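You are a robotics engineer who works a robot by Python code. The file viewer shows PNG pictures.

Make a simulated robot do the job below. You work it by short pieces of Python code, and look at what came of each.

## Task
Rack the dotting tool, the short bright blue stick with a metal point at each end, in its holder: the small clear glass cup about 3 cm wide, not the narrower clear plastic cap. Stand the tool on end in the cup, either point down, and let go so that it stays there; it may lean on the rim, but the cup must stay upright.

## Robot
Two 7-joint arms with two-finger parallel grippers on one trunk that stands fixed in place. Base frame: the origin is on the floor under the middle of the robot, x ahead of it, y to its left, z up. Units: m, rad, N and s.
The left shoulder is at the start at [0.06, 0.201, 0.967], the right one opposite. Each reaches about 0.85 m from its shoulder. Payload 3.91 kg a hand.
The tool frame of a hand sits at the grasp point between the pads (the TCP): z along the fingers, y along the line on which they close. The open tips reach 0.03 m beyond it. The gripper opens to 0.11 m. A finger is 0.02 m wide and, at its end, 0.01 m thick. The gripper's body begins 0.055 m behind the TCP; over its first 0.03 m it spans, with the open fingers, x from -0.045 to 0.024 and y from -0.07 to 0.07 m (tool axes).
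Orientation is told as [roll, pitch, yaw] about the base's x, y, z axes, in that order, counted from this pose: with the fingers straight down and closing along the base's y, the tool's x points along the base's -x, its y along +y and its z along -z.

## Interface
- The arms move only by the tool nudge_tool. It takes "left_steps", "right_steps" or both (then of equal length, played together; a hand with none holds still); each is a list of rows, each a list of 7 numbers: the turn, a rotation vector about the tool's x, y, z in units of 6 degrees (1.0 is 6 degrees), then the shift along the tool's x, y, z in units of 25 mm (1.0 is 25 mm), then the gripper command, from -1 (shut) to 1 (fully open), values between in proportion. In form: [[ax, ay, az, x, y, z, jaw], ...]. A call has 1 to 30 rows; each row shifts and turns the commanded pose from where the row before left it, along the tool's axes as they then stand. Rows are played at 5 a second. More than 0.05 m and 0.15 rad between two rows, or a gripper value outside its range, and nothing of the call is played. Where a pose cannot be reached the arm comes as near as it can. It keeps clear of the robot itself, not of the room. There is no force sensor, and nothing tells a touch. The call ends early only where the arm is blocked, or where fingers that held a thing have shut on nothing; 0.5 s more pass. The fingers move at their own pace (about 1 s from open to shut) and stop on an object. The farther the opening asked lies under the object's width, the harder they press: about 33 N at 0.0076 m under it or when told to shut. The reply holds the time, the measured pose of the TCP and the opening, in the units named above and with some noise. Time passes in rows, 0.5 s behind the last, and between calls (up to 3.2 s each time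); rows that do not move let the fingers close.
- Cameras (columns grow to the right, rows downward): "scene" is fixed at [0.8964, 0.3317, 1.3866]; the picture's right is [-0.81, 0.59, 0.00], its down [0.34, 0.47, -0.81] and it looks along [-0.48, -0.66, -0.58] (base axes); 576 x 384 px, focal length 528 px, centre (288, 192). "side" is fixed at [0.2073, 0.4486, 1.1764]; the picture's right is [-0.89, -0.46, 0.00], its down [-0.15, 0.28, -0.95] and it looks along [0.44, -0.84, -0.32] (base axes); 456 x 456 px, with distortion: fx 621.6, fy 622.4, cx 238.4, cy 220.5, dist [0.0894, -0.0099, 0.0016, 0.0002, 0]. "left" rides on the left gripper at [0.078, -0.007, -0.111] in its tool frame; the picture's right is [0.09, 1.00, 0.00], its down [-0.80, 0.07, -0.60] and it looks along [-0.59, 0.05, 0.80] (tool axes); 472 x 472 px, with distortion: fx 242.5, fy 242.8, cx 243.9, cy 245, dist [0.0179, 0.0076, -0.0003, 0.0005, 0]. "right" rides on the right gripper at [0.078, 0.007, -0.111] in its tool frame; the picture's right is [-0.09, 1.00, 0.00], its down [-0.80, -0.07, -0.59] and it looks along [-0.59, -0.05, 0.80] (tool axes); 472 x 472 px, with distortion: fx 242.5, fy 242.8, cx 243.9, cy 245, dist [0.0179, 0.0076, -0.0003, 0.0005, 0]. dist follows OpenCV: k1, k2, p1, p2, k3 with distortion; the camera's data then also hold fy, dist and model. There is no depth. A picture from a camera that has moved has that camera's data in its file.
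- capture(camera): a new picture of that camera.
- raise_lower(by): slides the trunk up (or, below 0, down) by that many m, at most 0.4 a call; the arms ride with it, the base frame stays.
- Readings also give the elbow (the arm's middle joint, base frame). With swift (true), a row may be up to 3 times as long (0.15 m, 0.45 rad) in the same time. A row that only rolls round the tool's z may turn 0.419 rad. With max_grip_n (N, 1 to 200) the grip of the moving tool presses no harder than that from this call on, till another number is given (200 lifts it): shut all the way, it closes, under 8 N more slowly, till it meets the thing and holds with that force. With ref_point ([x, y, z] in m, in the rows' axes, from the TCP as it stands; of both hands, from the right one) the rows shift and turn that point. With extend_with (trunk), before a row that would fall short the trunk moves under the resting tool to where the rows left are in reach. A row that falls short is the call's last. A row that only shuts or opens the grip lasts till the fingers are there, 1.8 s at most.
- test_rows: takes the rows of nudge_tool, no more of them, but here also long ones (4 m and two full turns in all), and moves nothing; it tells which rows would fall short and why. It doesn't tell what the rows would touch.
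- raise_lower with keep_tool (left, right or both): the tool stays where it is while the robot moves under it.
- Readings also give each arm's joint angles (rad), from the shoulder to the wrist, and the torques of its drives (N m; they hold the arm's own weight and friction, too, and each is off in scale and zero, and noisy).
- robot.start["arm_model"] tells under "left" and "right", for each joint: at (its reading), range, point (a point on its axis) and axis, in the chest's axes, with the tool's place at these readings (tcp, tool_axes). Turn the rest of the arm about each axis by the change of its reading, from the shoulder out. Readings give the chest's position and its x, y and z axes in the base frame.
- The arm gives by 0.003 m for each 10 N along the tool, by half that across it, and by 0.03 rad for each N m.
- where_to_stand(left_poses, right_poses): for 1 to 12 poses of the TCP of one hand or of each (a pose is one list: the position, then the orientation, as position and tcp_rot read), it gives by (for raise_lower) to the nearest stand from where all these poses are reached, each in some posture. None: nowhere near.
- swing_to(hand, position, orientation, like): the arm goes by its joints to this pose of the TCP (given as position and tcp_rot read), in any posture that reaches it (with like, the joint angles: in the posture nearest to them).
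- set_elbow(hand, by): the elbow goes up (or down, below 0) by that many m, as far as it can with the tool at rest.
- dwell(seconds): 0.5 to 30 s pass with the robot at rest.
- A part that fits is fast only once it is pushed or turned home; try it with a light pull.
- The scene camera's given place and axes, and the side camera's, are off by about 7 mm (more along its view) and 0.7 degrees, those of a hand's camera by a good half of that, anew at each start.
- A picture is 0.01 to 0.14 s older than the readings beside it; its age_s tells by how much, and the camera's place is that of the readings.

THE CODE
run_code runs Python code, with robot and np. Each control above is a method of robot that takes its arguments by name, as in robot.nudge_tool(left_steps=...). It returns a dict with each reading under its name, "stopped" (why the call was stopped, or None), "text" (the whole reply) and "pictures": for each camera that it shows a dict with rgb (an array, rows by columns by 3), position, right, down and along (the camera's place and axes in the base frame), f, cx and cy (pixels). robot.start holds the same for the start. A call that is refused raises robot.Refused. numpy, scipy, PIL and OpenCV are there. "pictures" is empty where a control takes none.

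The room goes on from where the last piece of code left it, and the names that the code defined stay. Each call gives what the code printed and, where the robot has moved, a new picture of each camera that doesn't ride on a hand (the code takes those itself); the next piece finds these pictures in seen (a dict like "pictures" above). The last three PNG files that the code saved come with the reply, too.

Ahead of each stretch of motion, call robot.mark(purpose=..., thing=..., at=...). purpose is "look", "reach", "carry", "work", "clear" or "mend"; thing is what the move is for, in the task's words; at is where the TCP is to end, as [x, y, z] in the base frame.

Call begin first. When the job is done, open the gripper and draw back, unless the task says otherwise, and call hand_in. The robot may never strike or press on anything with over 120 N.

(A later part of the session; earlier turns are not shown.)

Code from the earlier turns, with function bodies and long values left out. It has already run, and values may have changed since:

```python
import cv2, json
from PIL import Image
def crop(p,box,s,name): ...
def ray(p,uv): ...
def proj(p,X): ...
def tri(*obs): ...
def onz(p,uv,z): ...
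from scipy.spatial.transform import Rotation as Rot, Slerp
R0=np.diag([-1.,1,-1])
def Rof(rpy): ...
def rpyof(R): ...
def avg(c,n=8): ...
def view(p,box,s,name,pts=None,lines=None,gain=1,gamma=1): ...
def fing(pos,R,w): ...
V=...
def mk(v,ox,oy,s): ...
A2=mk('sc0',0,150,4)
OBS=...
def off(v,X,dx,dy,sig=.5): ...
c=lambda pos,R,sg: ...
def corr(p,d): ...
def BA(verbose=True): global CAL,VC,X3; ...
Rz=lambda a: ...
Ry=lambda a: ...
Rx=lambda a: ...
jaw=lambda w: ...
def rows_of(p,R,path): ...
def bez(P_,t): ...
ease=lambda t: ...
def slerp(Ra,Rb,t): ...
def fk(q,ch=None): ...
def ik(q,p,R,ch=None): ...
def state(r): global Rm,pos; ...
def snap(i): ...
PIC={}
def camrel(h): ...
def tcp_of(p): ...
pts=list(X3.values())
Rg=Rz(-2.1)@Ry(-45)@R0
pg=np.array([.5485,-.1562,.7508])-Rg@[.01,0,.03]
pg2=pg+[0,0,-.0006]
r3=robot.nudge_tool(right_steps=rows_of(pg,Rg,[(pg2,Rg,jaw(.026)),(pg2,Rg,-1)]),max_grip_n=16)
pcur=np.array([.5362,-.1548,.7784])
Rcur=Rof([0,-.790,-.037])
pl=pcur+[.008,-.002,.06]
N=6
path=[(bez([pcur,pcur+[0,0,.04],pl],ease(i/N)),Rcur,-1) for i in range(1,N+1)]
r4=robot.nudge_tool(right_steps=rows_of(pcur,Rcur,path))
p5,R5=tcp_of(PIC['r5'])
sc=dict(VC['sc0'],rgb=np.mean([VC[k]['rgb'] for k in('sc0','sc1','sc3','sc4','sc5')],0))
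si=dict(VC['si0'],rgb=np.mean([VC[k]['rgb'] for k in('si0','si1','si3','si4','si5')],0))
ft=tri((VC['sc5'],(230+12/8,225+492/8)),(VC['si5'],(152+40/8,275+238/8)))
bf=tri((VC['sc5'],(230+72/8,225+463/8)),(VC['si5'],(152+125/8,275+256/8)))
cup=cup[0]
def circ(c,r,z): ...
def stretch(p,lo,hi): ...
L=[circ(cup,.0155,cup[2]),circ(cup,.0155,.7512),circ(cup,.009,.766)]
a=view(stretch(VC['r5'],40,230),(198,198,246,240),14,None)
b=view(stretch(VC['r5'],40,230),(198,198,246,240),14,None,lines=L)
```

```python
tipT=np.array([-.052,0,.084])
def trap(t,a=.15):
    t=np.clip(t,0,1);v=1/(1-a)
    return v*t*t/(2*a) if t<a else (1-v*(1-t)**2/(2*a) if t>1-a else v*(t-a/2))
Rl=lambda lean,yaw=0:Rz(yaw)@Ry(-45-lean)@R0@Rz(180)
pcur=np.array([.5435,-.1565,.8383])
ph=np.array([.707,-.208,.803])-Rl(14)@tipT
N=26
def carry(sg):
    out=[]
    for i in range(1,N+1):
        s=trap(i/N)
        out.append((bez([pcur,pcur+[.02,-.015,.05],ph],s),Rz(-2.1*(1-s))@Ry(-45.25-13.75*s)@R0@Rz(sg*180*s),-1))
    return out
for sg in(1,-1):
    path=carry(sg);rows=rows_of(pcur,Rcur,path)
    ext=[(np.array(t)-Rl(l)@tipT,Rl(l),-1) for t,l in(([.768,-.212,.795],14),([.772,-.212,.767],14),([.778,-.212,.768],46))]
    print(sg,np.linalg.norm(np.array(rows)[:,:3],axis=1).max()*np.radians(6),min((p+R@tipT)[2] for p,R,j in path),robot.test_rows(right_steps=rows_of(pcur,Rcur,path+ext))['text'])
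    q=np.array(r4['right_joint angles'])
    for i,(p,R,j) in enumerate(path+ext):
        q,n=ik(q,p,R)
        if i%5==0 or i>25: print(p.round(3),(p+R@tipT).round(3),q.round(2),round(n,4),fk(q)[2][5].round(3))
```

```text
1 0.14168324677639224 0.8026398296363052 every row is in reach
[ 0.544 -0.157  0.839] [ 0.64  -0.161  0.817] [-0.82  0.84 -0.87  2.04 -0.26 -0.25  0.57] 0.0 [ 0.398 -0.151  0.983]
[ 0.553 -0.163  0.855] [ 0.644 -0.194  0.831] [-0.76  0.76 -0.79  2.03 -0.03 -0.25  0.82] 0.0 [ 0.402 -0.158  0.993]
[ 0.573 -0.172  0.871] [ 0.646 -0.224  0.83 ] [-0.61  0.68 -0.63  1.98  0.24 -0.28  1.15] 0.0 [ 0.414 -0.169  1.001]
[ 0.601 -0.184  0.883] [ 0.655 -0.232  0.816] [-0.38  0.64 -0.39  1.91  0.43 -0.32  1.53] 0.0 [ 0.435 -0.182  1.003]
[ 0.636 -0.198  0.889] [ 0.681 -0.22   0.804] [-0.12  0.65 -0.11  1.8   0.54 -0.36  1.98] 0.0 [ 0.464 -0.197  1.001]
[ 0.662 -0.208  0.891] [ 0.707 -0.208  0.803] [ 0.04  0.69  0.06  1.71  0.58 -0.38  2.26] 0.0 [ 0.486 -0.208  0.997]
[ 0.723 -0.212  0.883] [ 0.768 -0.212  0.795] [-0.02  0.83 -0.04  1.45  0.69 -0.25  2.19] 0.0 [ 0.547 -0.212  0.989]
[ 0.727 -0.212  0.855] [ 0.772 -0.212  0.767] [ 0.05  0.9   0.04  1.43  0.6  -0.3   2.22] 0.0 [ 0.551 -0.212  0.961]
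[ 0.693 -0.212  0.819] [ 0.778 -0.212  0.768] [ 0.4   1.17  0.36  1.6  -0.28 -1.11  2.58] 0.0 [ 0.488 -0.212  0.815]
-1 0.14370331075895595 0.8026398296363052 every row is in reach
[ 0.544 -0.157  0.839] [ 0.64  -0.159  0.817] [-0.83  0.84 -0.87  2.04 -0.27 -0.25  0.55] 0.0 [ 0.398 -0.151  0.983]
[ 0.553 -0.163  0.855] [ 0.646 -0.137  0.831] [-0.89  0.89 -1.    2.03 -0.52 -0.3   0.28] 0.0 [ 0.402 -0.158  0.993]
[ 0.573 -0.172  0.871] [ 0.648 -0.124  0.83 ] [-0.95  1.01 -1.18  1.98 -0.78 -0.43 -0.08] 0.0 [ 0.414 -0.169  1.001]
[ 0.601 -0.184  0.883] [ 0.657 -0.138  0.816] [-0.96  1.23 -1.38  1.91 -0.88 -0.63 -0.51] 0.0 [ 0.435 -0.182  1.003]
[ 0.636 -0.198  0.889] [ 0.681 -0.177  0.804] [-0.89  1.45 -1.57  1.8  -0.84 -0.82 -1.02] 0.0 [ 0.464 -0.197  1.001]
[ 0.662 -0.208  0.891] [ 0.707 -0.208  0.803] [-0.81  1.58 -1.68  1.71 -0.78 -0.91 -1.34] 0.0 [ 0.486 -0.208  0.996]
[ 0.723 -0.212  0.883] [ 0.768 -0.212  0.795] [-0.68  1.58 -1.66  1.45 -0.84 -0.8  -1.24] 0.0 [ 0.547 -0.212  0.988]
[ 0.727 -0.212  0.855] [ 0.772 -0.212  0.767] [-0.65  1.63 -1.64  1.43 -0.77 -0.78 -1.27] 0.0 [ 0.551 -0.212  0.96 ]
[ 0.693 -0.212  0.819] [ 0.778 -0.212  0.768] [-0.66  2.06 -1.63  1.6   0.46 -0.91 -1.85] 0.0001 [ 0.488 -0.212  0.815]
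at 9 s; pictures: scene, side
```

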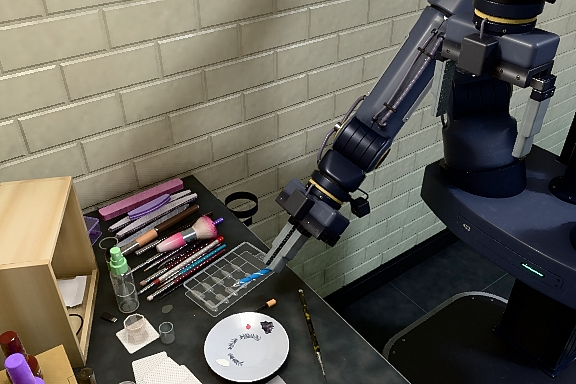

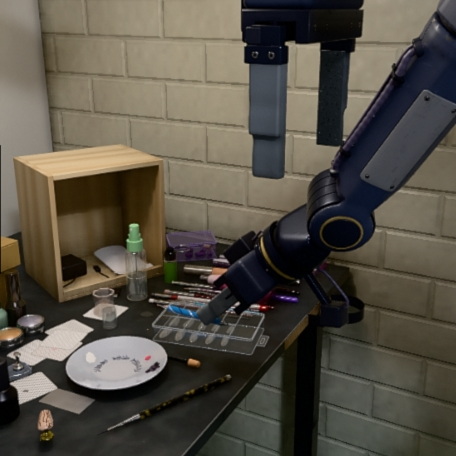

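```python
def Rs(th,phi=165,psi=90,dT=np.array([-.7071,0,.7071])):
    th,phi,psi=np.radians([th,phi,psi]);l=np.array([np.cos(phi),np.sin(phi),0]);Z=np.array([0,0,1.])
    u=np.sin(th)*l+np.cos(th)*Z;dn=np.cos(th)*l-np.sin(th)*Z;w=np.cos(psi)*dn+np.sin(psi)*np.cross(Z,l)
    uT=-dT/np.linalg.norm(dT);wT=np.array([0,0,-1.]);wT=wT-uT*(uT@wT);wT/=np.linalg.norm(wT)
    return np.array([u,w,np.cross(u,w)]).T@np.array([uT,wT,np.cross(uT,wT)])
def boxpts(x,y,z,n=9): return np.array(np.meshgrid(np.linspace(*x,n),np.linspace(*y,2*n),np.linspace(*z,n))).reshape(3,-1).T
G=np.vstack([boxpts((-.01,.01),(-.035,.035),(-.055,.03)),boxpts((-.026,.026),(-.07,.07),(-.105,-.055)),boxpts((-.047,-.02),(-.02,.02),(-.105,-.055)),boxpts((-.045,.045),(-.045,.045),(-.25,-.105)),boxpts((.04,.105),(-.02,.03),(-.15,-.095))])
def clear(p,R):
    X=G@R.T+p
    cyl=lambda c,r,z:np.hypot(np.maximum(np.hypot(X[:,0]-c[0],X[:,1]-c[1])-r,0),np.maximum(X[:,2]-z,0)).min()
    n=np.array([-.171,.0814]);n/=np.linalg.norm(n)
    return dict(spray=round(min(cyl((.7585,-.275),.008,.872),cyl((.7585,-.275),.016,.85)),3),zmin=round(X[:,2].min(),3),wood=round(((X[:,:2]-[.851,-.204])@n).min(),3))
Rh=Rs(28);ph=np.array([.722,-.206,.805])-Rh@tipT
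ang=np.linalg.norm(Rot.from_matrix(Rcur.T@Rh).as_rotvec());N=int(np.ceil(ang/.85/.14));print(ang,N)
path=[(bez([pcur,pcur+[.03,-.01,.055],ph],trap(i/N)),slerp(Rcur,Rh,trap(i/N)),-1) for i in range(1,N+1)]
ext=[(np.array(t)-Rs(l)@tipT,Rs(l),-1) for t,l in(([.766,-.211,.792],28),([.774,-.213,.767],28),([.774,-.213,.757],26),([.778,-.214,.768],44))]
print(robot.test_rows(right_steps=rows_of(pcur,Rcur,path+ext))['text'])
q=np.array(r4['right_joint angles'])
for i,(p,R,j) in enumerate(path+ext):
    q,n=ik(q,p,R)
    if i%3==0 or i>=N-1: print(p.round(3),(p+R@tipT).round(3),q.round(2),round(n,4),fk(q)[2][3].round(2),fk(q)[2][5].round(3),clear(p,R))
def handcam(p,R):
    t,M=camrel('right');M=R@M
    return corr(dict(PIC['r5'],position=p+R@t,right=M[:,0],down=M[:,1],along=M[:,2]),CAL['right'])
print('cup in hand picture',proj(handcam(ph,Rh),[cup,ph+Rh@tipT]))
print('wall',onz(VC['sc0'],A2(770,100)[1],.75))
```

```text
1.9509905474589246 17
every row is in reach
[ 0.544 -0.157  0.84 ] [ 0.64  -0.161  0.817] [-0.81  0.83 -0.85  2.03 -0.27 -0.23  0.57] 0.0 [ 0.23 -0.11  1.24] [ 0.4   -0.152  0.985] {'spray': np.float64(0.189), 'zmin': np.float64(0.811), 'wood': np.float64(0.258)}
[ 0.557 -0.162  0.857] [ 0.648 -0.175  0.821] [-0.54  0.64 -0.56  1.92 -0.27  0.01  0.67] 0.0 [ 0.23 -0.2   1.26] [ 0.429 -0.175  1.017] {'spray': np.float64(0.184), 'zmin': np.float64(0.819), 'wood': np.float64(0.253)}
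[ 0.578 -0.171  0.873] [ 0.66  -0.188  0.82 ] [-0.17  0.57 -0.18  1.77 -0.09  0.24  0.69] 0.0 [ 0.24 -0.27  1.25] [ 0.467 -0.211  1.04 ] {'spray': np.float64(0.172), 'zmin': np.float64(0.828), 'wood': np.float64(0.236)}
[ 0.605 -0.183  0.883] [ 0.675 -0.197  0.816] [0.08 0.61 0.03 1.6  0.16 0.43 0.71] 0.0 [ 0.25 -0.31  1.22] [ 0.504 -0.255  1.047] {'spray': np.float64(0.142), 'zmin': np.float64(0.838), 'wood': np.float64(0.196)}
[ 0.638 -0.199  0.889] [ 0.696 -0.202  0.81 ] [0.23 0.7  0.13 1.42 0.37 0.59 0.81] 0.0 [ 0.27 -0.33  1.19] [ 0.539 -0.3    1.038] {'spray': np.float64(0.103), 'zmin': np.float64(0.843), 'wood': np.float64(0.141)}
[ 0.67  -0.215  0.89 ] [ 0.72  -0.206  0.805] [0.31 0.8  0.17 1.25 0.53 0.7  0.94] 0.0 [ 0.29 -0.35  1.16] [ 0.567 -0.336  1.02 ] {'spray': np.float64(0.068), 'zmin': np.float64(0.848), 'wood': np.float64(0.097)}
[ 0.673 -0.216  0.89 ] [ 0.722 -0.206  0.805] [0.31 0.81 0.17 1.24 0.54 0.71 0.95] 0.0 [ 0.29 -0.35  1.16] [ 0.569 -0.339  1.018] {'spray': np.float64(0.065), 'zmin': np.float64(0.849), 'wood': np.float64(0.094)}
[ 0.717 -0.221  0.877] [ 0.766 -0.211  0.792] [0.28 0.95 0.13 0.99 0.51 0.8  1.01] 0.0 [ 0.33 -0.34  1.13] [ 0.613 -0.344  1.005] {'spray': np.float64(0.035), 'zmin': np.float64(0.836), 'wood': np.float64(0.052)}
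[ 0.725 -0.223  0.852] [ 0.774 -0.213  0.767] [0.29 1.02 0.14 0.94 0.51 0.8  0.99] 0.0 [ 0.34 -0.34  1.11] [ 0.621 -0.346  0.98 ] {'spray': np.float64(0.019), 'zmin': np.float64(0.811), 'wood': np.float64(0.044)}
[ 0.727 -0.224  0.843] [ 0.774 -0.213  0.757] [0.29 1.05 0.12 0.89 0.5  0.84 1.02] 0.0 [ 0.34 -0.34  1.1 ] [ 0.629 -0.347  0.974] {'spray': np.float64(0.014), 'zmin': np.float64(0.803), 'wood': np.float64(0.04)}
[ 0.708 -0.219  0.837] [ 0.778 -0.214  0.768] [0.48 0.98 0.42 1.24 0.61 0.43 0.51] 0.0 [ 0.31 -0.39  1.1 ] [ 0.573 -0.332  0.942] {'spray': np.float64(0.033), 'zmin': np.float64(0.793), 'wood': np.float64(0.077)}
cup in hand picture [[282.99606662 236.35425833]
 [253.82244276 236.88179499]]
wall [ 0.4991 -0.5501  0.75  ]
at 9 s; pictures: scene, side
```

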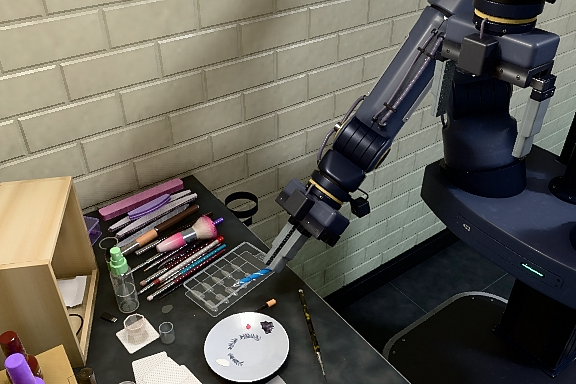

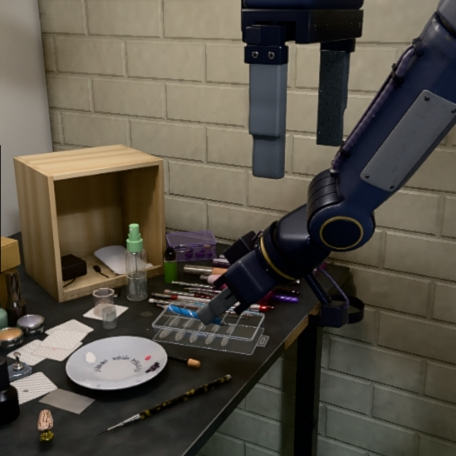

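```python
PHI=155
Rh=Rs(28,PHI);ph=np.array([.703,-.200,.803])-Rh@tipT
print('cup in hand picture',proj(handcam(ph,Rh),[cup,cup-[0,0,.03]]))
N=16
path=[(bez([pcur,pcur+[.03,-.01,.05],ph],trap(i/N)),slerp(Rcur,Rh,trap(i/N)),-1) for i in range(1,N+1)]
ext=[(np.array(t)-Rs(l,PHI)@tipT,Rs(l,PHI),-1) for t,l in(([.766,-.211,.792],28),([.774,-.213,.767],28),([.774,-.213,.757],26),([.778,-.214,.768],44))]
t=robot.test_rows(right_steps=rows_of(pcur,Rcur,path+ext))['text'];print(t,[clear(p,R) for p,R,j in ext])
rows=rows_of(pcur,Rcur,path);mx=np.linalg.norm(np.array(rows)[:,:3],axis=1).max()*np.radians(6);print(mx)
if t=='every row is in reach' and mx<.149:
    robot.mark(purpose='carry',thing='dotting tool',at=[float(x) for x in ext[3][0]])
    r5=robot.nudge_tool(right_steps=rows);state(r5);pcur,Rcur=ph,Rh
    snap(6);p6,R6=tcp_of(PIC['r6']);print(ph,rpyof(Rh),p6,rpyof(R6))
    view(VC['r6'],(200,160,350,280),8,'a.png',gamma=.8)
    a=view(VC['sc6'],(115,235,215,355),7,None,gamma=.7,pts=[ph+Rh@tipT],lines=fing(ph,Rh,.0063));b=view(VC['si6'],(80,215,180,335),7,None,gamma=.7,pts=[ph+Rh@tipT],lines=fing(ph,Rh,.0063))
    Image.fromarray(np.hstack([a,b])).save('b.png')
    view(VC['r6'],(100,0,472,290),4,'c.png',pts=pts,lines=L)
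```

```text
cup in hand picture [[296.07706962 227.10013675]
 [281.9413728  232.60624259]]
every row is in reach [{'spray': np.float64(0.039), 'zmin': np.float64(0.836), 'wood': np.float64(0.066)}, {'spray': np.float64(0.027), 'zmin': np.float64(0.811), 'wood': np.float64(0.058)}, {'spray': np.float64(0.02), 'zmin': np.float64(0.803), 'wood': np.float64(0.053)}, {'spray': np.float64(0.041), 'zmin': np.float64(0.793), 'wood': np.float64(0.084)}]
0.150358443326646
at 9 s; pictures: scene, side
```

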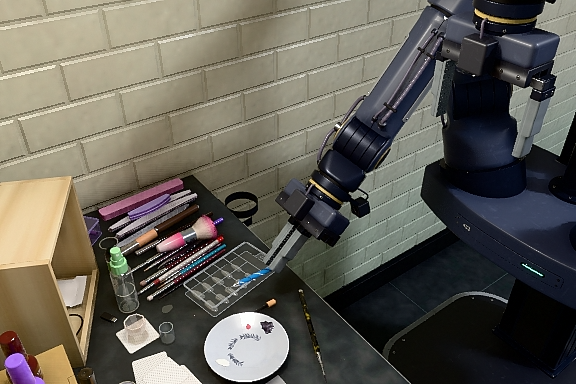

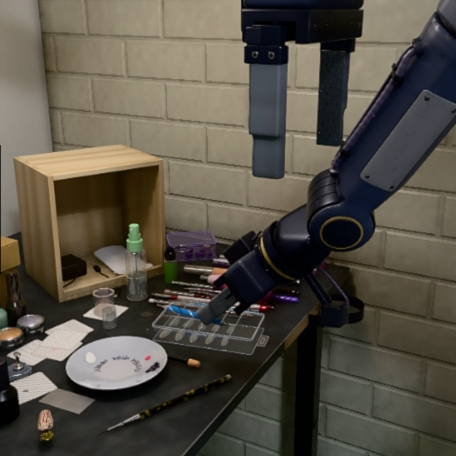

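```python
ph=np.array([.700,-.212,.797])-Rh@tipT
print('cup in hand picture',proj(handcam(ph,Rh),[cup,cup-[0,0,.03]]))
N=17
path=[(bez([pcur,pcur+[.03,-.015,.05],ph],trap(i/N)),slerp(Rcur,Rh,trap(i/N)),-1) for i in range(1,N+1)]
t=robot.test_rows(right_steps=rows_of(pcur,Rcur,path+ext))['text'];print(t,min((p+R@tipT)[2] for p,R,j in path))
rows=rows_of(pcur,Rcur,path);mx=np.linalg.norm(np.array(rows)[:,:3],axis=1).max()*np.radians(6);print(mx)
if t=='every row is in reach' and mx<.149:
    robot.mark(purpose='carry',thing='dotting tool',at=[float(x) for x in ext[3][0]])
    r5=robot.nudge_tool(right_steps=rows);state(r5);pcur,Rcur=ph,Rh
    snap(6);p6,R6=tcp_of(PIC['r6']);print(ph,rpyof(Rh),p6,rpyof(R6))
    view(VC['r6'],(200,160,350,280),8,'a.png',gamma=.8)
    a=view(VC['sc6'],(115,235,215,355),7,None,gamma=.7,pts=[ph+Rh@tipT],lines=fing(ph,Rh,.0063));b=view(VC['si6'],(80,215,180,335),7,None,gamma=.7,pts=[ph+Rh@tipT],lines=fing(ph,Rh,.0063))
    Image.fromarray(np.hstack([a,b])).save('b.png')
    view(VC['r6'],(100,0,472,290),4,'c.png',pts=pts,lines=L)
```

```text
cup in hand picture [[296.54767374 215.48531629]
 [282.16002604 222.10090366]]
every row is in reach 0.7970000000000002
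0.14151382901331394
{'stopped': None, 'time': 12.8, 'right_position': [0.6504, -0.2145, 0.8823], 'right_tcp_rot': [0.651, 0.678, -1.57], 'right_gripper_width': 0.0063, 'right_joint angles': [0.374, 0.716, 0.267, 1.48, 0.574, 0.424, 0.991], 'right_joint torques': [-6.74, -16.45, 3.64, -4.76, 0.39, -0.25, 0.03], 'right_elbow': [0.2654, -0.3622, 1.1807], "right joints allow a turn about the tool's z of": [2.269, -5.236], 'chest position': [0.0018, -0.0006, 0.9672]}
[ 0.64951976 -0.21342727  0.88191   ] [ 0.64474838  0.67428408 -1.56820067] [ 0.64872132 -0.21415983  0.88261456] [ 0.64946844  0.68154911 -1.56704279]
at 13 s; pictures: scene, side, a.png, b.png, c.png
```

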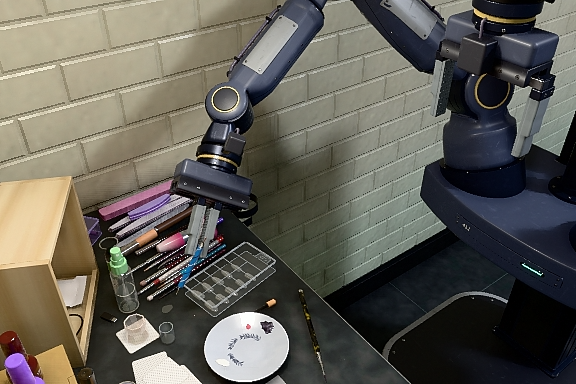

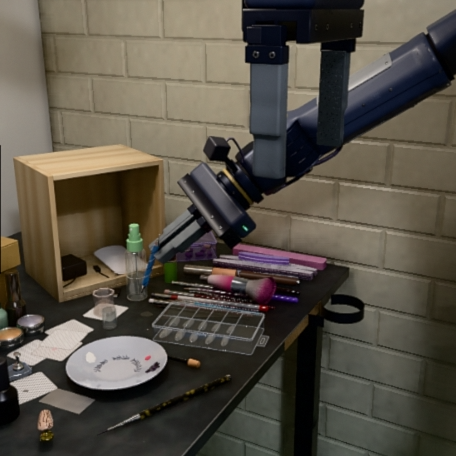

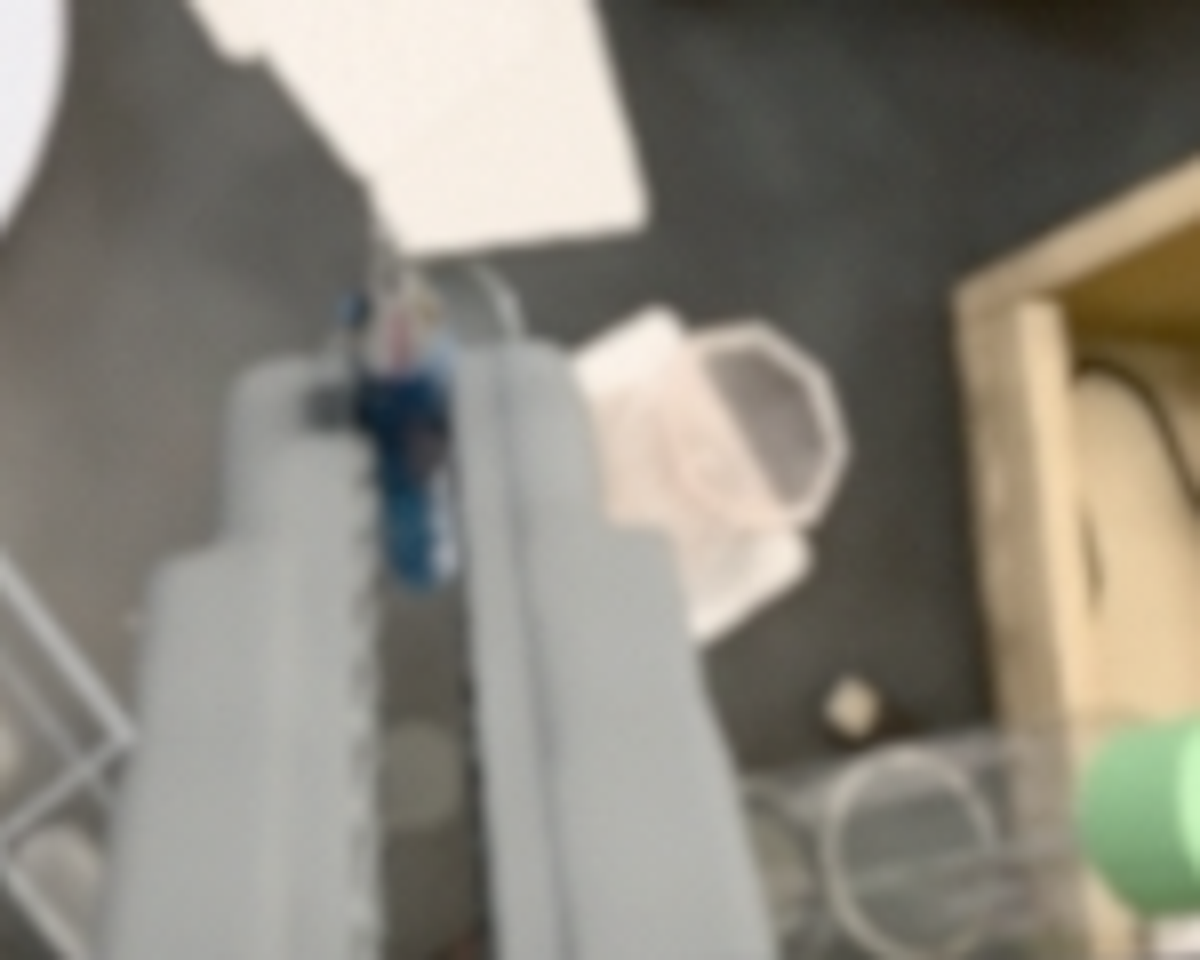

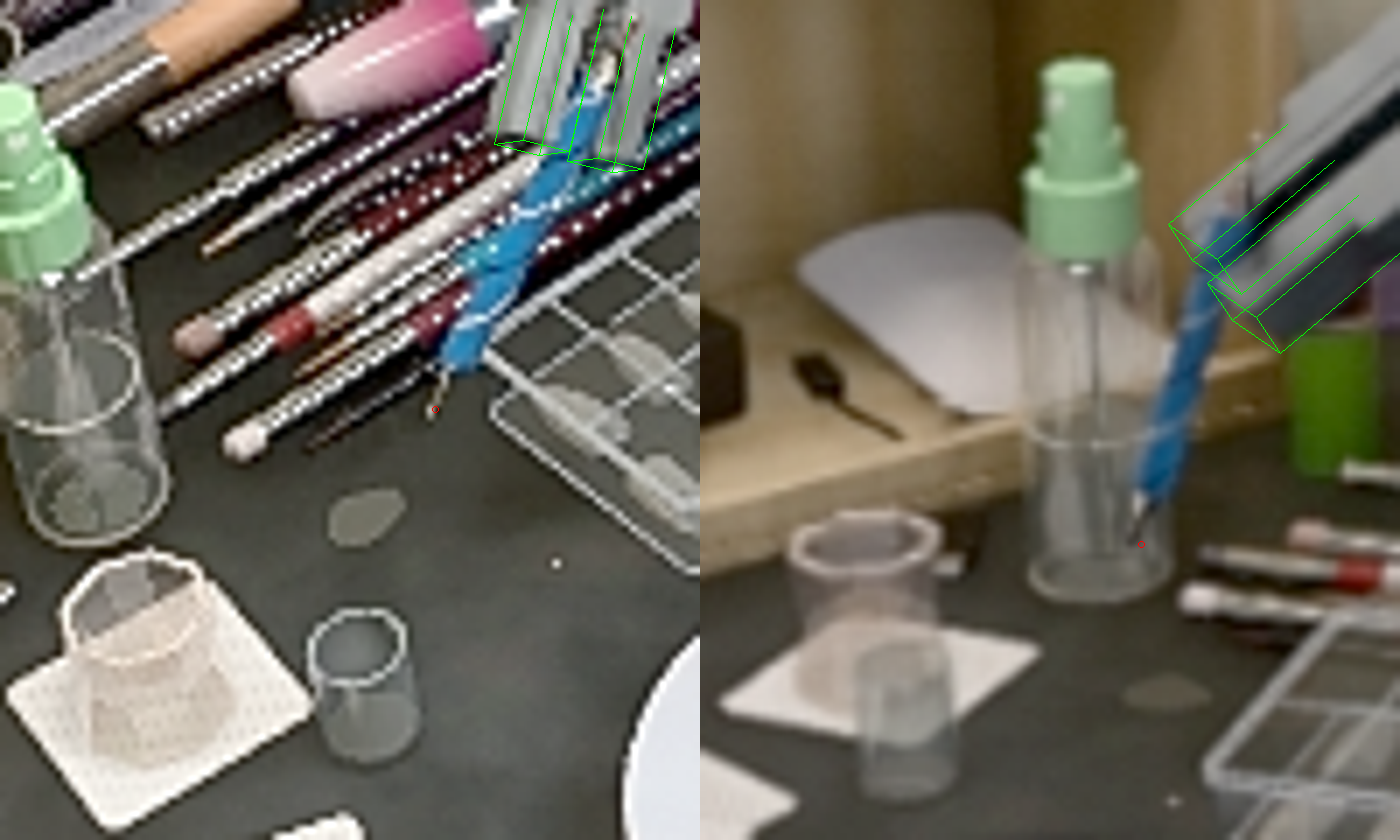

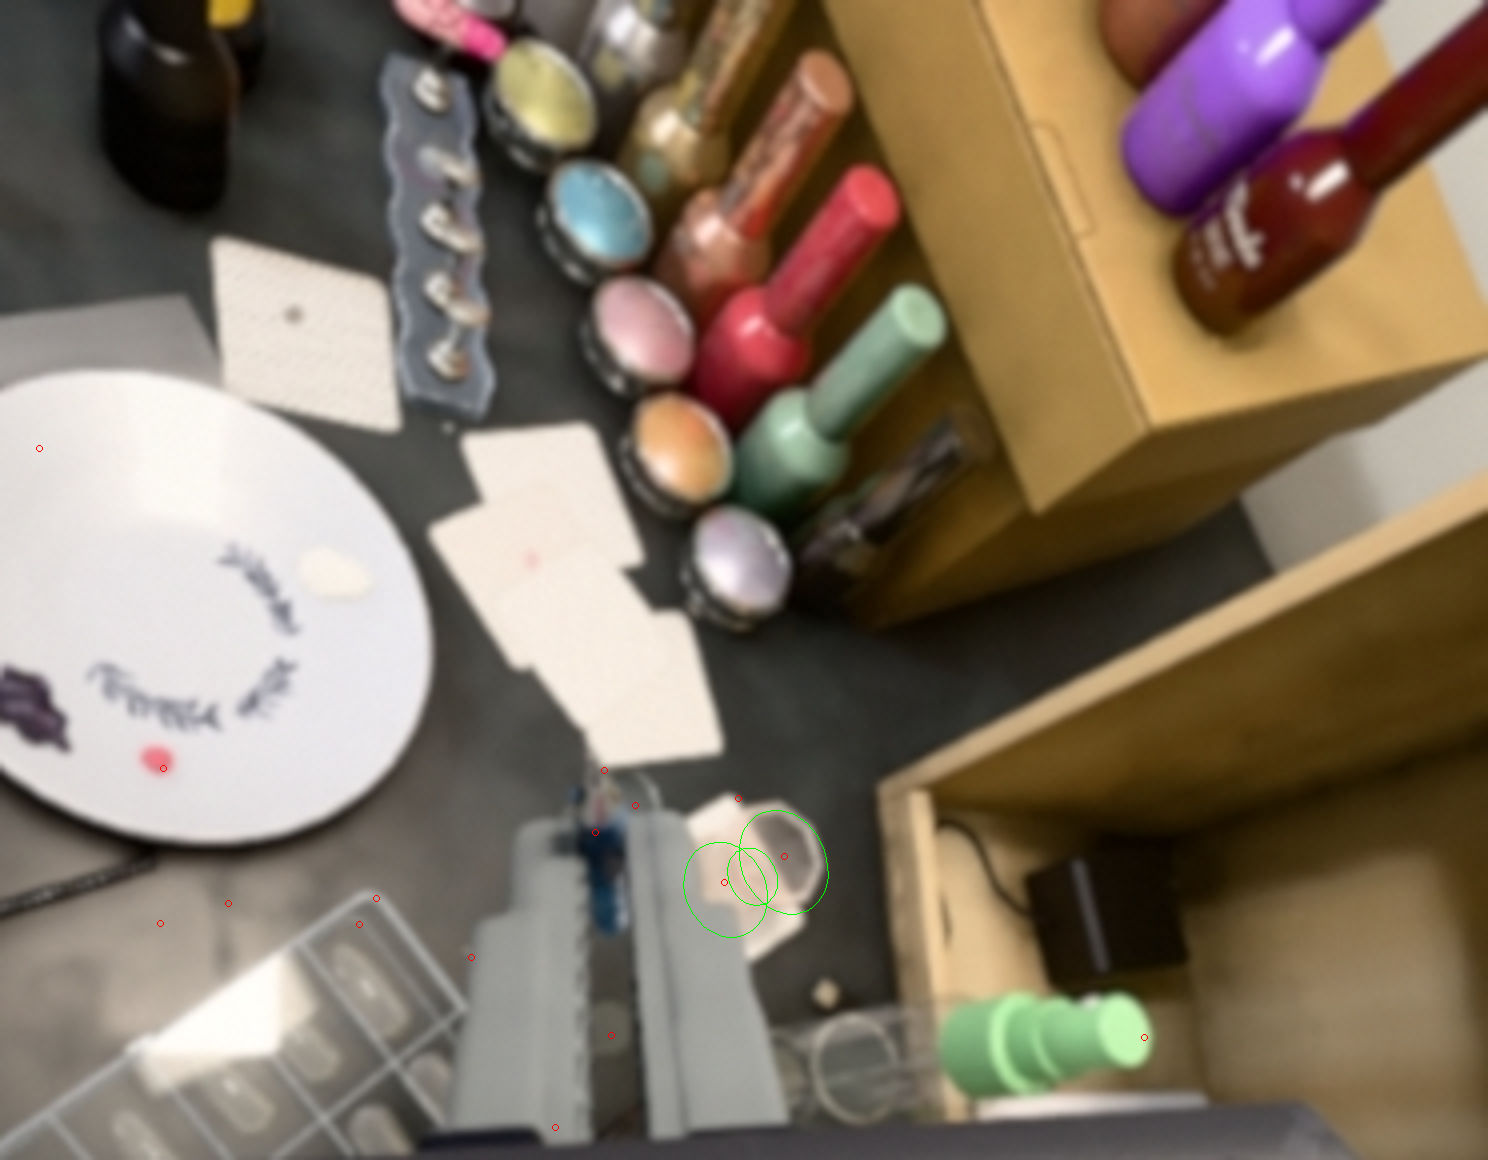

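```python
V['r6']=PIC['r6'];H=mk('r6',200,160,8);H2=mk('r6',100,0,4);A4=mk('sc0',115,235,7);B4=mk('si0',80-100,215,7)
OBS['cup top']=[('sc0',np.array([113+298/14,305+237/14]),.4),('si0',np.array([80+(1004-672)/14,280+177/14]),.4)]
for n,o in {'cup top':H(755,427,.7),'pad2':H(662,304,.8),'wipe':H(400,256,1),'red':H2(157,760),'speck':H(132,620,.8),'drop':H(420,773,1),'spray top':H2(1124,1030,1),'box fl':H2(370,892,1)}.items():
    OBS[n]=[q for q in OBS[n] if q[0]!='r6']+[o]
OBS['t6']=[A4(432,416,.7),B4(1130,545,.7)];OBS['bf6']=[A4(456,366),B4(1150,497),H(421,565,1)];OBS['bn6']=[A4(594,92),B4(1230,222),H(403,350,1.5)]
OBS['n6']=[A4(628,24,1),B4(1257,135,1),H(383,228,1.5)]
BA(False)
for n in['cup top','cup bot','pad2','speck','spray top','t6','bf6','bn6','n6']: print(n,X3[n].round(4),(Rh.T@(X3[n]-ph)).round(4),[(v,round(float(np.linalg.norm(proj(VC[v],X3[n])[0]-uv)),1)) for v,uv,s in OBS[n]])
cup=X3['cup top'];d=X3['bn6']-X3['bf6'];print(np.linalg.norm(d),np.degrees(np.arccos(d[2]/np.linalg.norm(d))),np.degrees(np.arctan2(d[1],d[0])),np.linalg.norm(X3['t6']-X3['bf6']),np.linalg.norm(X3['n6']-X3['bn6']))
for uv in[(760,320),(824,368),(852,450),(818,522),(690,338)]:
    q=onz(VC['r6'],H(*uv)[1],cup[2])-cup;print(np.hypot(*q[:2]).round(4),np.degrees(np.arctan2(q[1],q[0])).round())
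L=[circ(cup,.0155,cup[2]),circ(cup,.0125,cup[2]),circ(cup,.0155,.7512),circ(cup,.0095,.767)]
bx=(268,192,312,242)
g=np.asarray(VC['r6']['rgb'],float);red=cv2.GaussianBlur((g[...,0]-g[...,2])/(g.sum(2)/3+10),(0,0),.6)
a=view(stretch(VC['r6'],165,235),bx,14,None);b=view(stretch(VC['r6'],60,190),bx,14,None)
c_=view(stretch(VC['r6'],165,235),bx,14,None,lines=L);d_=view(stretch(dict(VC['r6'],rgb=np.dstack([red]*3)),.03,.22),bx,14,None,lines=L)
Image.fromarray(np.hstack([a,b])).save('a.png');Image.fromarray(np.hstack([c_,d_])).save('b.png')
g=si['rgb'];red=(g[...,0]-g[...,2])/(g.sum(2)/3+10)
a=view(stretch(dict(VC['si0'],rgb=g),110,190),(86,282,122,324),18,None);b=view(stretch(dict(VC['si0'],rgb=np.dstack([red]*3)),.03,.35),(86,282,122,324),18,None,lines=L)
Image.fromarray(np.hstack([a,b])).save('c.png')
```

```text
cup top [ 0.7705 -0.2109  0.7824] [-0.0604  0.0491  0.1359] [('sc0', 0.1), ('si0', 0.1), ('r6', 0.2)]
cup bot [ 0.771  -0.2092  0.7518] [-0.0782  0.0345  0.1562] [('sc0', 0.4), ('si0', 0.4)]
pad2 [ 0.7906 -0.1866  0.7518] [-0.0606  0.0418  0.1793] [('sc0', 0.2), ('si0', 0.3), ('r6', 0.3)]
speck [ 0.6834 -0.1963  0.7508] [-0.0686 -0.0408  0.1107] [('sc0', 0.1), ('si0', 0.1), ('r6', 0.2)]
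spray top [ 0.7577 -0.2739  0.8702] [-0.0548  0.1036  0.0419] [('sc0', 0.5), ('si0', 0.4), ('r6', 1.5)]
t6 [ 0.701  -0.2094  0.7976] [-0.0496  0.0001  0.0855] [('sc0', 0.0), ('si0', 0.0)]
bf6 [ 0.6945 -0.2077  0.8103] [-0.0403  0.0002  0.0746] [('sc0', 0.0), ('si0', 0.1), ('r6', 0.3)]
bn6 [ 0.6616 -0.1932  0.8802] [0.0147 0.0014 0.0184] [('sc0', 0.6), ('si0', 0.5), ('r6', 0.3)]
n6 [ 0.6526 -0.1885  0.8992] [0.0303 0.0013 0.0036] [('sc0', 1.3), ('si0', 0.9), ('r6', 1.0)]
0.07864782090334005 27.177185821829397 156.27339132025764 0.014378427667287795 0.021497624769826588
0.0169 56.0
0.0169 12.0
0.0172 -32.0
0.0164 -80.0
0.0162 102.0
at 13 s; pictures: a.png, b.png, c.png
```

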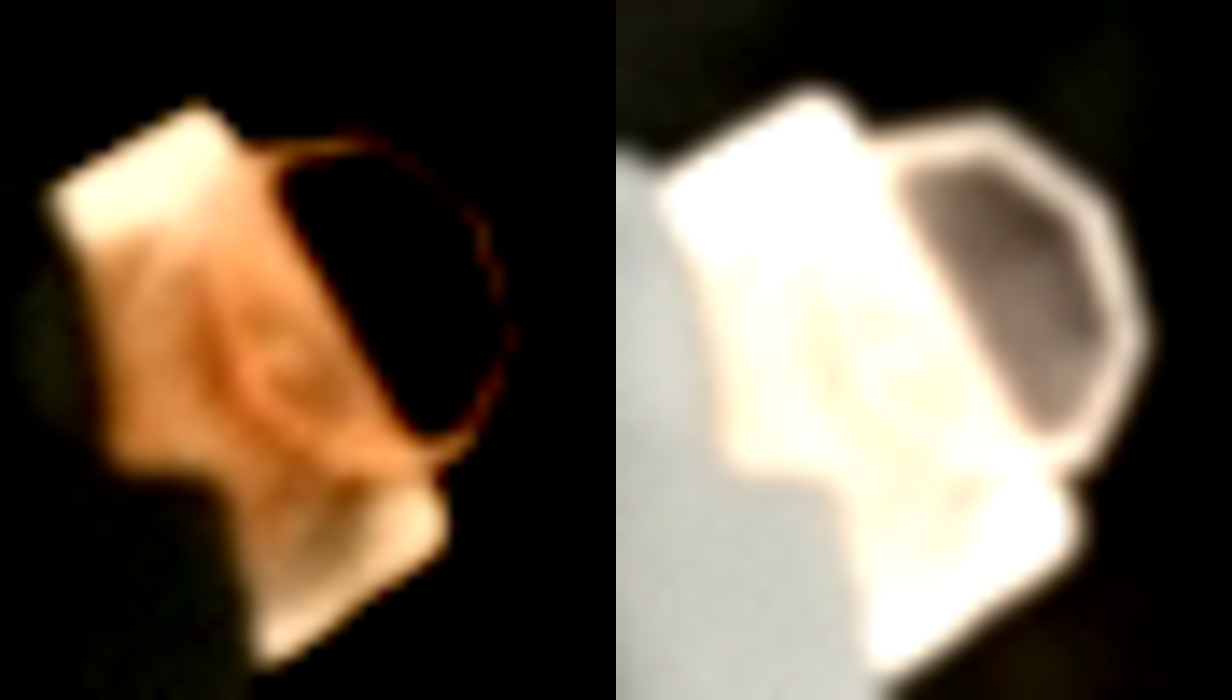

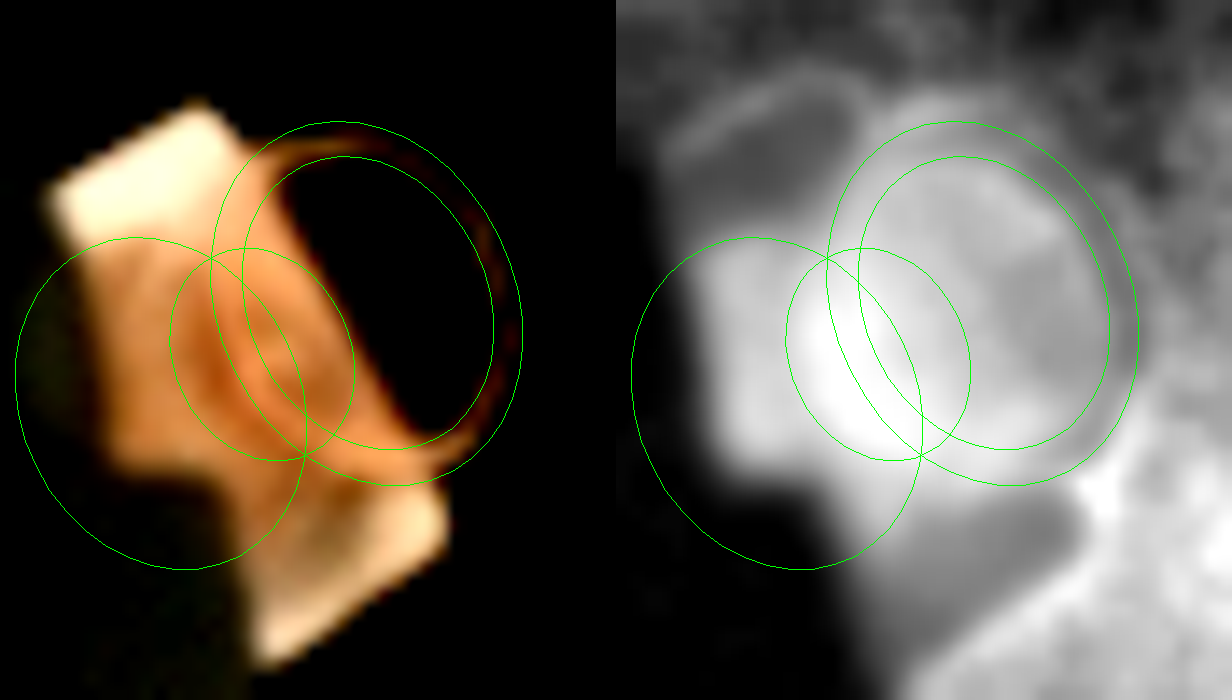

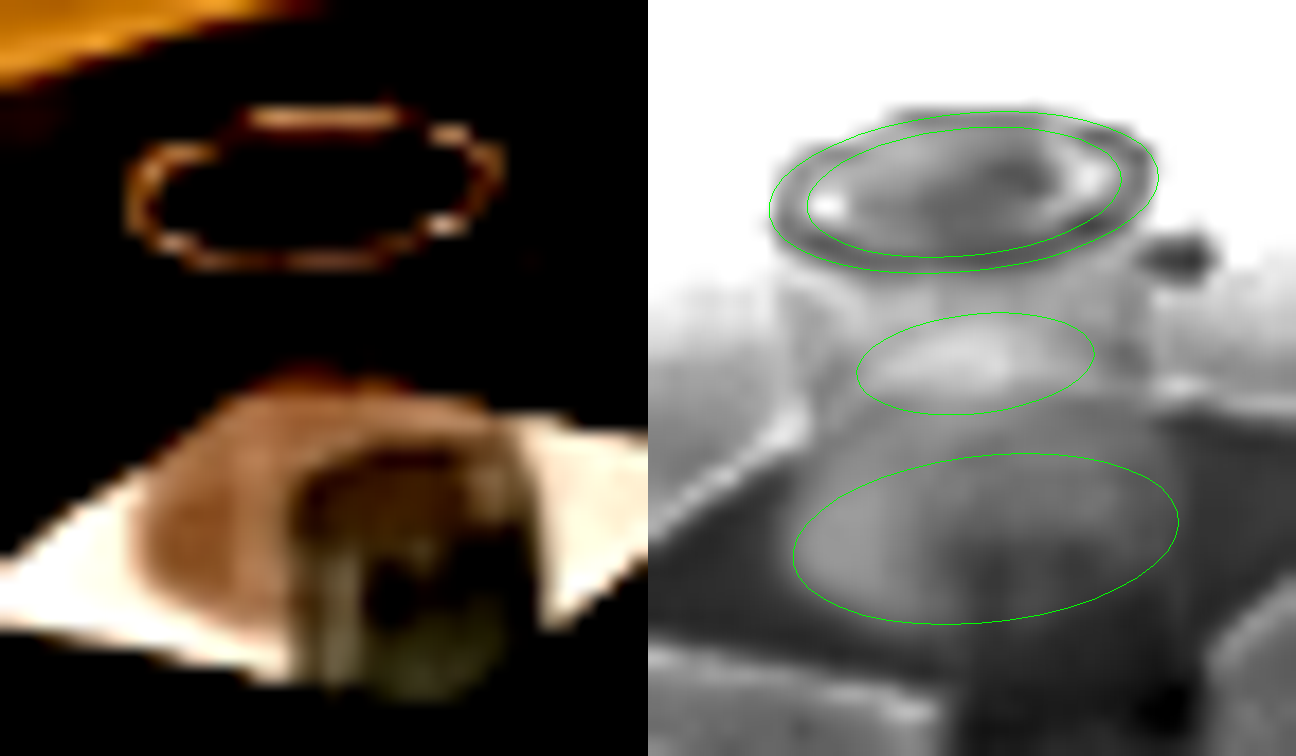

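```python
dT=np.array([-.70,-.008,.714]);dT/=np.linalg.norm(dT);bfT=np.array([-.0401,.0003,.0746]);tipT=bfT+.0155*dT
PHI=147;ell=np.array([np.cos(np.radians(PHI)),np.sin(np.radians(PHI)),0])
def tipat(s,z): return np.array([cup[0],cup[1],z])-s*ell
t0=pcur+Rcur@tipT;t1=tipat(.002,.7695);R1_=Rs(27,PHI,90,dT)
N=14
path=[]
for i in range(1,N+1):
    s=ease(i/N);R=slerp(Rcur,R1_,ease(i/9));t=bez([t0,tipat(-.012,.806),tipat(-.002,.803),t1],s);path.append((t-R@tipT,R,-1));print((t-cup).round(4),clear(*path[-1][:2])['spray'])
rows=rows_of(pcur,Rcur,path);t=robot.test_rows(right_steps=rows)['text'];print(t)
def show(i):
    T=[pcur+Rcur@tipT,pcur+Rcur@bfT,pcur+Rcur@(bfT-.079*dT)];L=[circ(cup,.0155,cup[2])]
    a=view(VC['sc%d'%i],(110,255,200,355),7,None,gamma=.8,pts=T);b=view(VC['si%d'%i],(70,235,160,335),7,None,gamma=.7,pts=T)
    Image.fromarray(np.hstack([a,b])).save('a.png')
    a=view(VC['sc%d'%i],(118,302,160,350),16,None,pts=T,lines=L);b=view(VC['si%d'%i],(83,276,125,324),16,None,gamma=.7,pts=T,lines=L)
    Image.fromarray(np.hstack([a,b])).save('b.png')
    view(VC['r%d'%i],(190,150,320,270),8,'c.png',gamma=.8,pts=T,lines=L)
if t=='every row is in reach':
    r6=robot.nudge_tool(right_steps=rows);state(r6);pcur,Rcur=path[-1][:2]
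    snap(7);p7,R7=tcp_of(PIC['r7']);print(pcur,rpyof(Rcur),p7,rpyof(R7));show(7)
```

```text
[-0.0671  0.0007  0.0146] 0.071
[-0.0609  0.0013  0.0156] 0.067
[-0.0517  0.0021  0.0169] 0.063
[-0.041   0.0028  0.0181] 0.059
[-0.0302  0.0032  0.0188] 0.055
[-0.0206  0.0032  0.0185] 0.052
[-0.0129  0.0028  0.0167] 0.049
[-0.0072  0.0021  0.0134] 0.046
[-0.0034  0.0012  0.0086] 0.043
[-0.0011  0.0004  0.0029] 0.04
[ 0.0003 -0.0003 -0.003 ] 0.038
[ 0.0011 -0.0007 -0.0082] 0.035
[ 0.0015 -0.001  -0.0117] 0.033
[ 0.0017 -0.0011 -0.0129] 0.033
every row is in reach
{'stopped': None, 'time': 16.0, 'right_position': [0.7232, -0.2089, 0.8564], 'right_tcp_rot': [0.632, 0.673, -1.714], 'right_gripper_width': 0.0063, 'right_joint angles': [0.209, 0.899, 0.11, 1.218, 0.55, 0.386, 1.189], 'right_joint torques': [-7.43, -18.19, 2.83, -5.52, 0.27, -0.35, 0.0], 'right_elbow': [0.3207, -0.3253, 1.1473], "right joints allow a turn about the tool's z of": [2.094, -5.236], 'chest position': [0.002, -0.0005, 0.9672]}
[ 0.72184051 -0.20748887  0.85543878] [ 0.62713054  0.66690884 -1.71612923] [ 0.72076644 -0.20833113  0.85556598] [ 0.63107665  0.6720125  -1.71650714]
at 16 s; pictures: scene, side, a.png, b.png, c.png
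```

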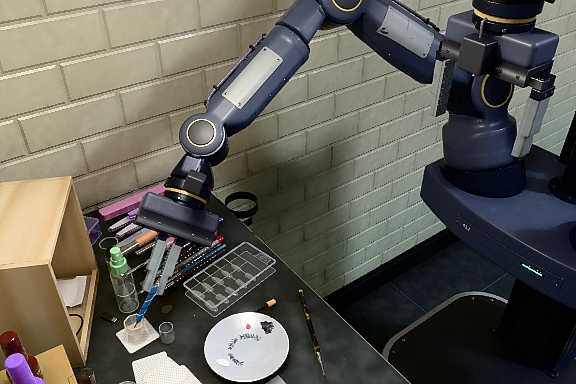

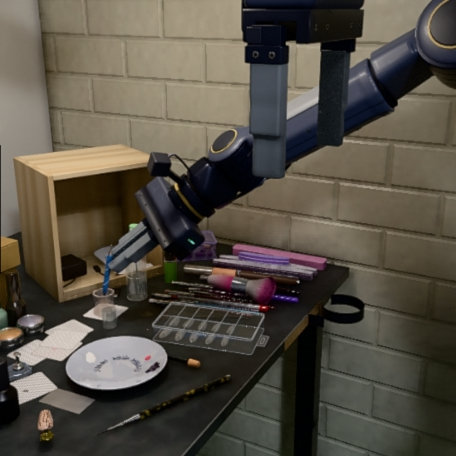

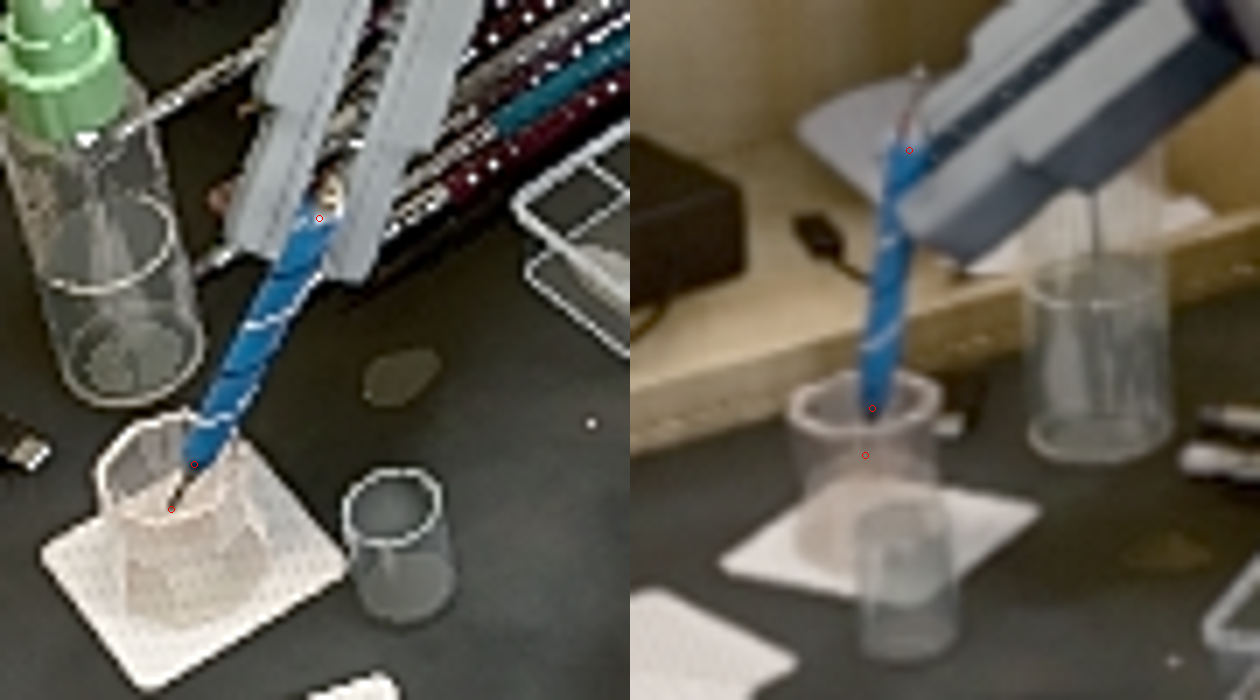

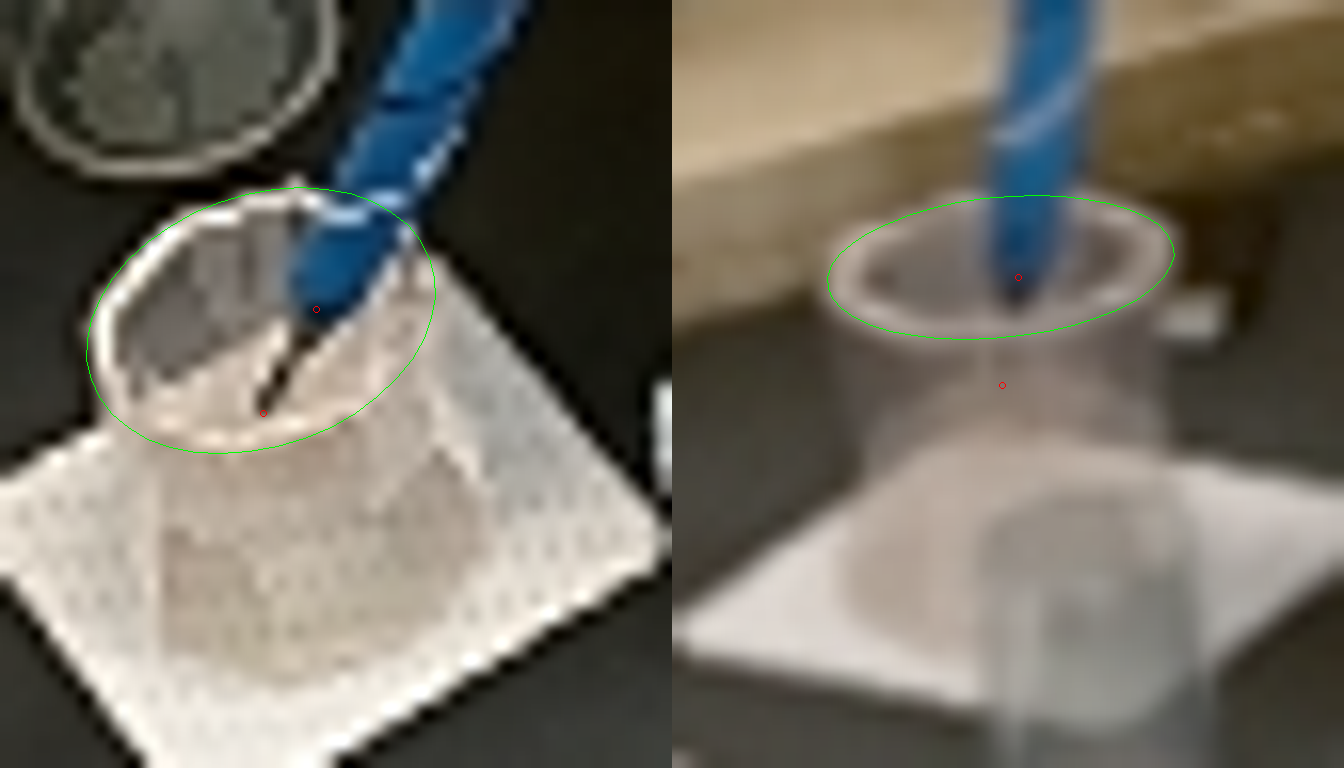

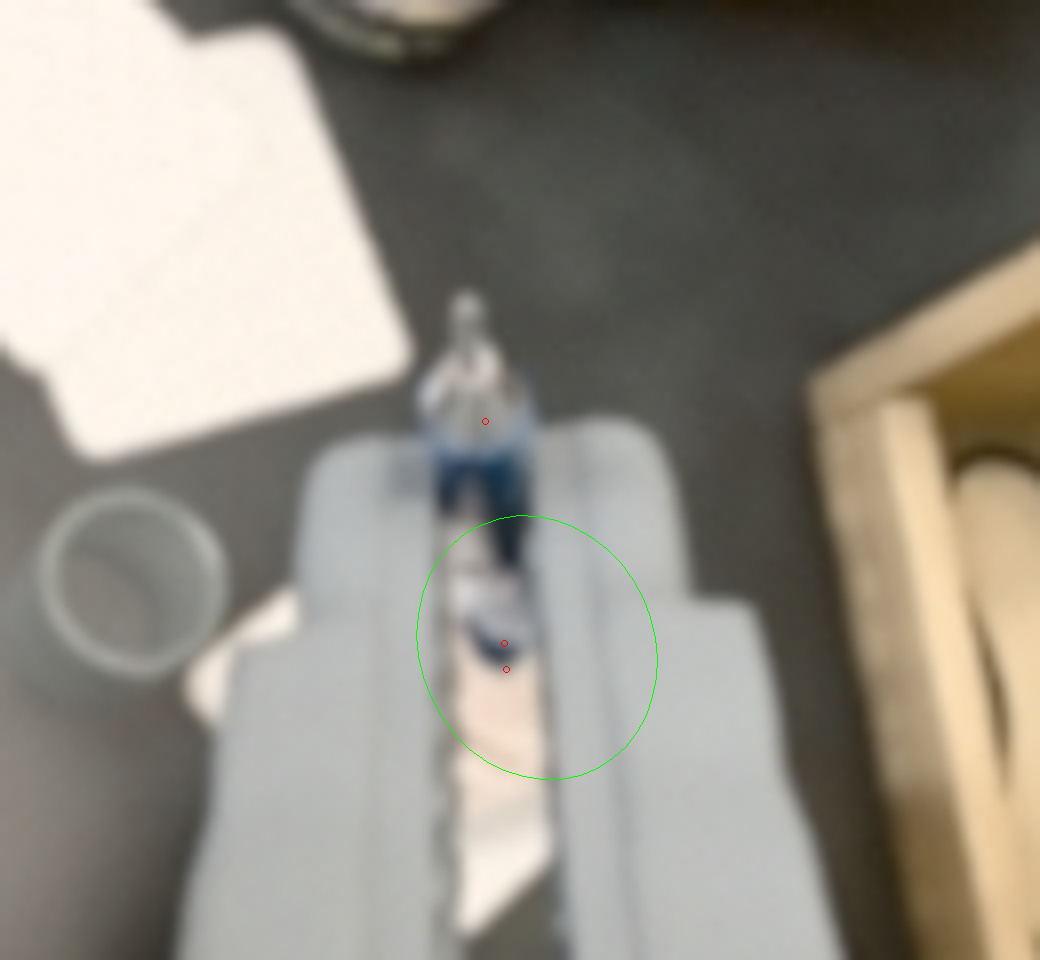

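```python
def go(s,z,th,N=2):
    global pcur,Rcur
    t0=pcur+Rcur@tipT;R1_=Rs(th,PHI,90,dT);path=[]
    for i in range(1,N+1):
        e=ease(i/N);R=slerp(Rcur,R1_,e);path.append((bez([t0,tipat(s,z)],e)-R@tipT,R,-1))
    r=robot.nudge_tool(right_steps=rows_of(pcur,Rcur,path));state(r);pcur,Rcur=path[-1][:2]
    print('cmd',pcur.round(4),'fk',fk(r['right_joint angles'],np.array(r['chest position']))[0].round(4));return r
def bluec(p,box):
    g=np.asarray(p['rgb'],float)[box[1]:box[3],box[0]:box[2]];w=np.clip((g[...,2]-g[...,0])/(g[...,2]+g[...,0]+10)-.3,0,.2)*(g[...,2]>70)
    yy,xx=np.mgrid[box[1]:box[3],box[0]:box[2]];return np.array([(w*xx).sum(),(w*yy).sum()])/w.sum()+.5
def stick(i): return tri((VC['sc%d'%i],bluec(VC['sc%d'%i],(128,278,175,335))),(VC['si%d'%i],bluec(VC['si%d'%i],(95,245,120,310))))
print('fk',fk(r6['right_joint angles'],np.array(r6['chest position']))[0].round(4))
r7=go(.003,.7655,27);snap(8);show(8);print(stick(7),stick(8))
```

```text
fk [ 0.7206 -0.2079  0.8578]
{'stopped': None, 'time': 17.6, 'right_position': [0.7239, -0.207, 0.851], 'right_tcp_rot': [0.632, 0.673, -1.714], 'right_gripper_width': 0.0063, 'right_joint angles': [0.211, 0.911, 0.113, 1.211, 0.552, 0.38, 1.183], 'right_joint torques': [-7.13, -18.75, 2.66, -5.46, 0.25, -0.3, 0.01], 'right_elbow': [0.3215, -0.325, 1.1456], "right joints allow a turn about the tool's z of": [2.094, -5.236], 'chest position': [0.002, -0.0005, 0.9672]}
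cmd [ 0.7227 -0.208   0.8514] fk [ 0.7224 -0.2072  0.8535]
(array([ 0.7506, -0.1976,  0.8206]), [0.0002, 0.0002]) (array([ 0.7514, -0.1971,  0.8162]), [0.0005, 0.0005])
at 18 s; pictures: scene, side, a.png, b.png, c.png
```

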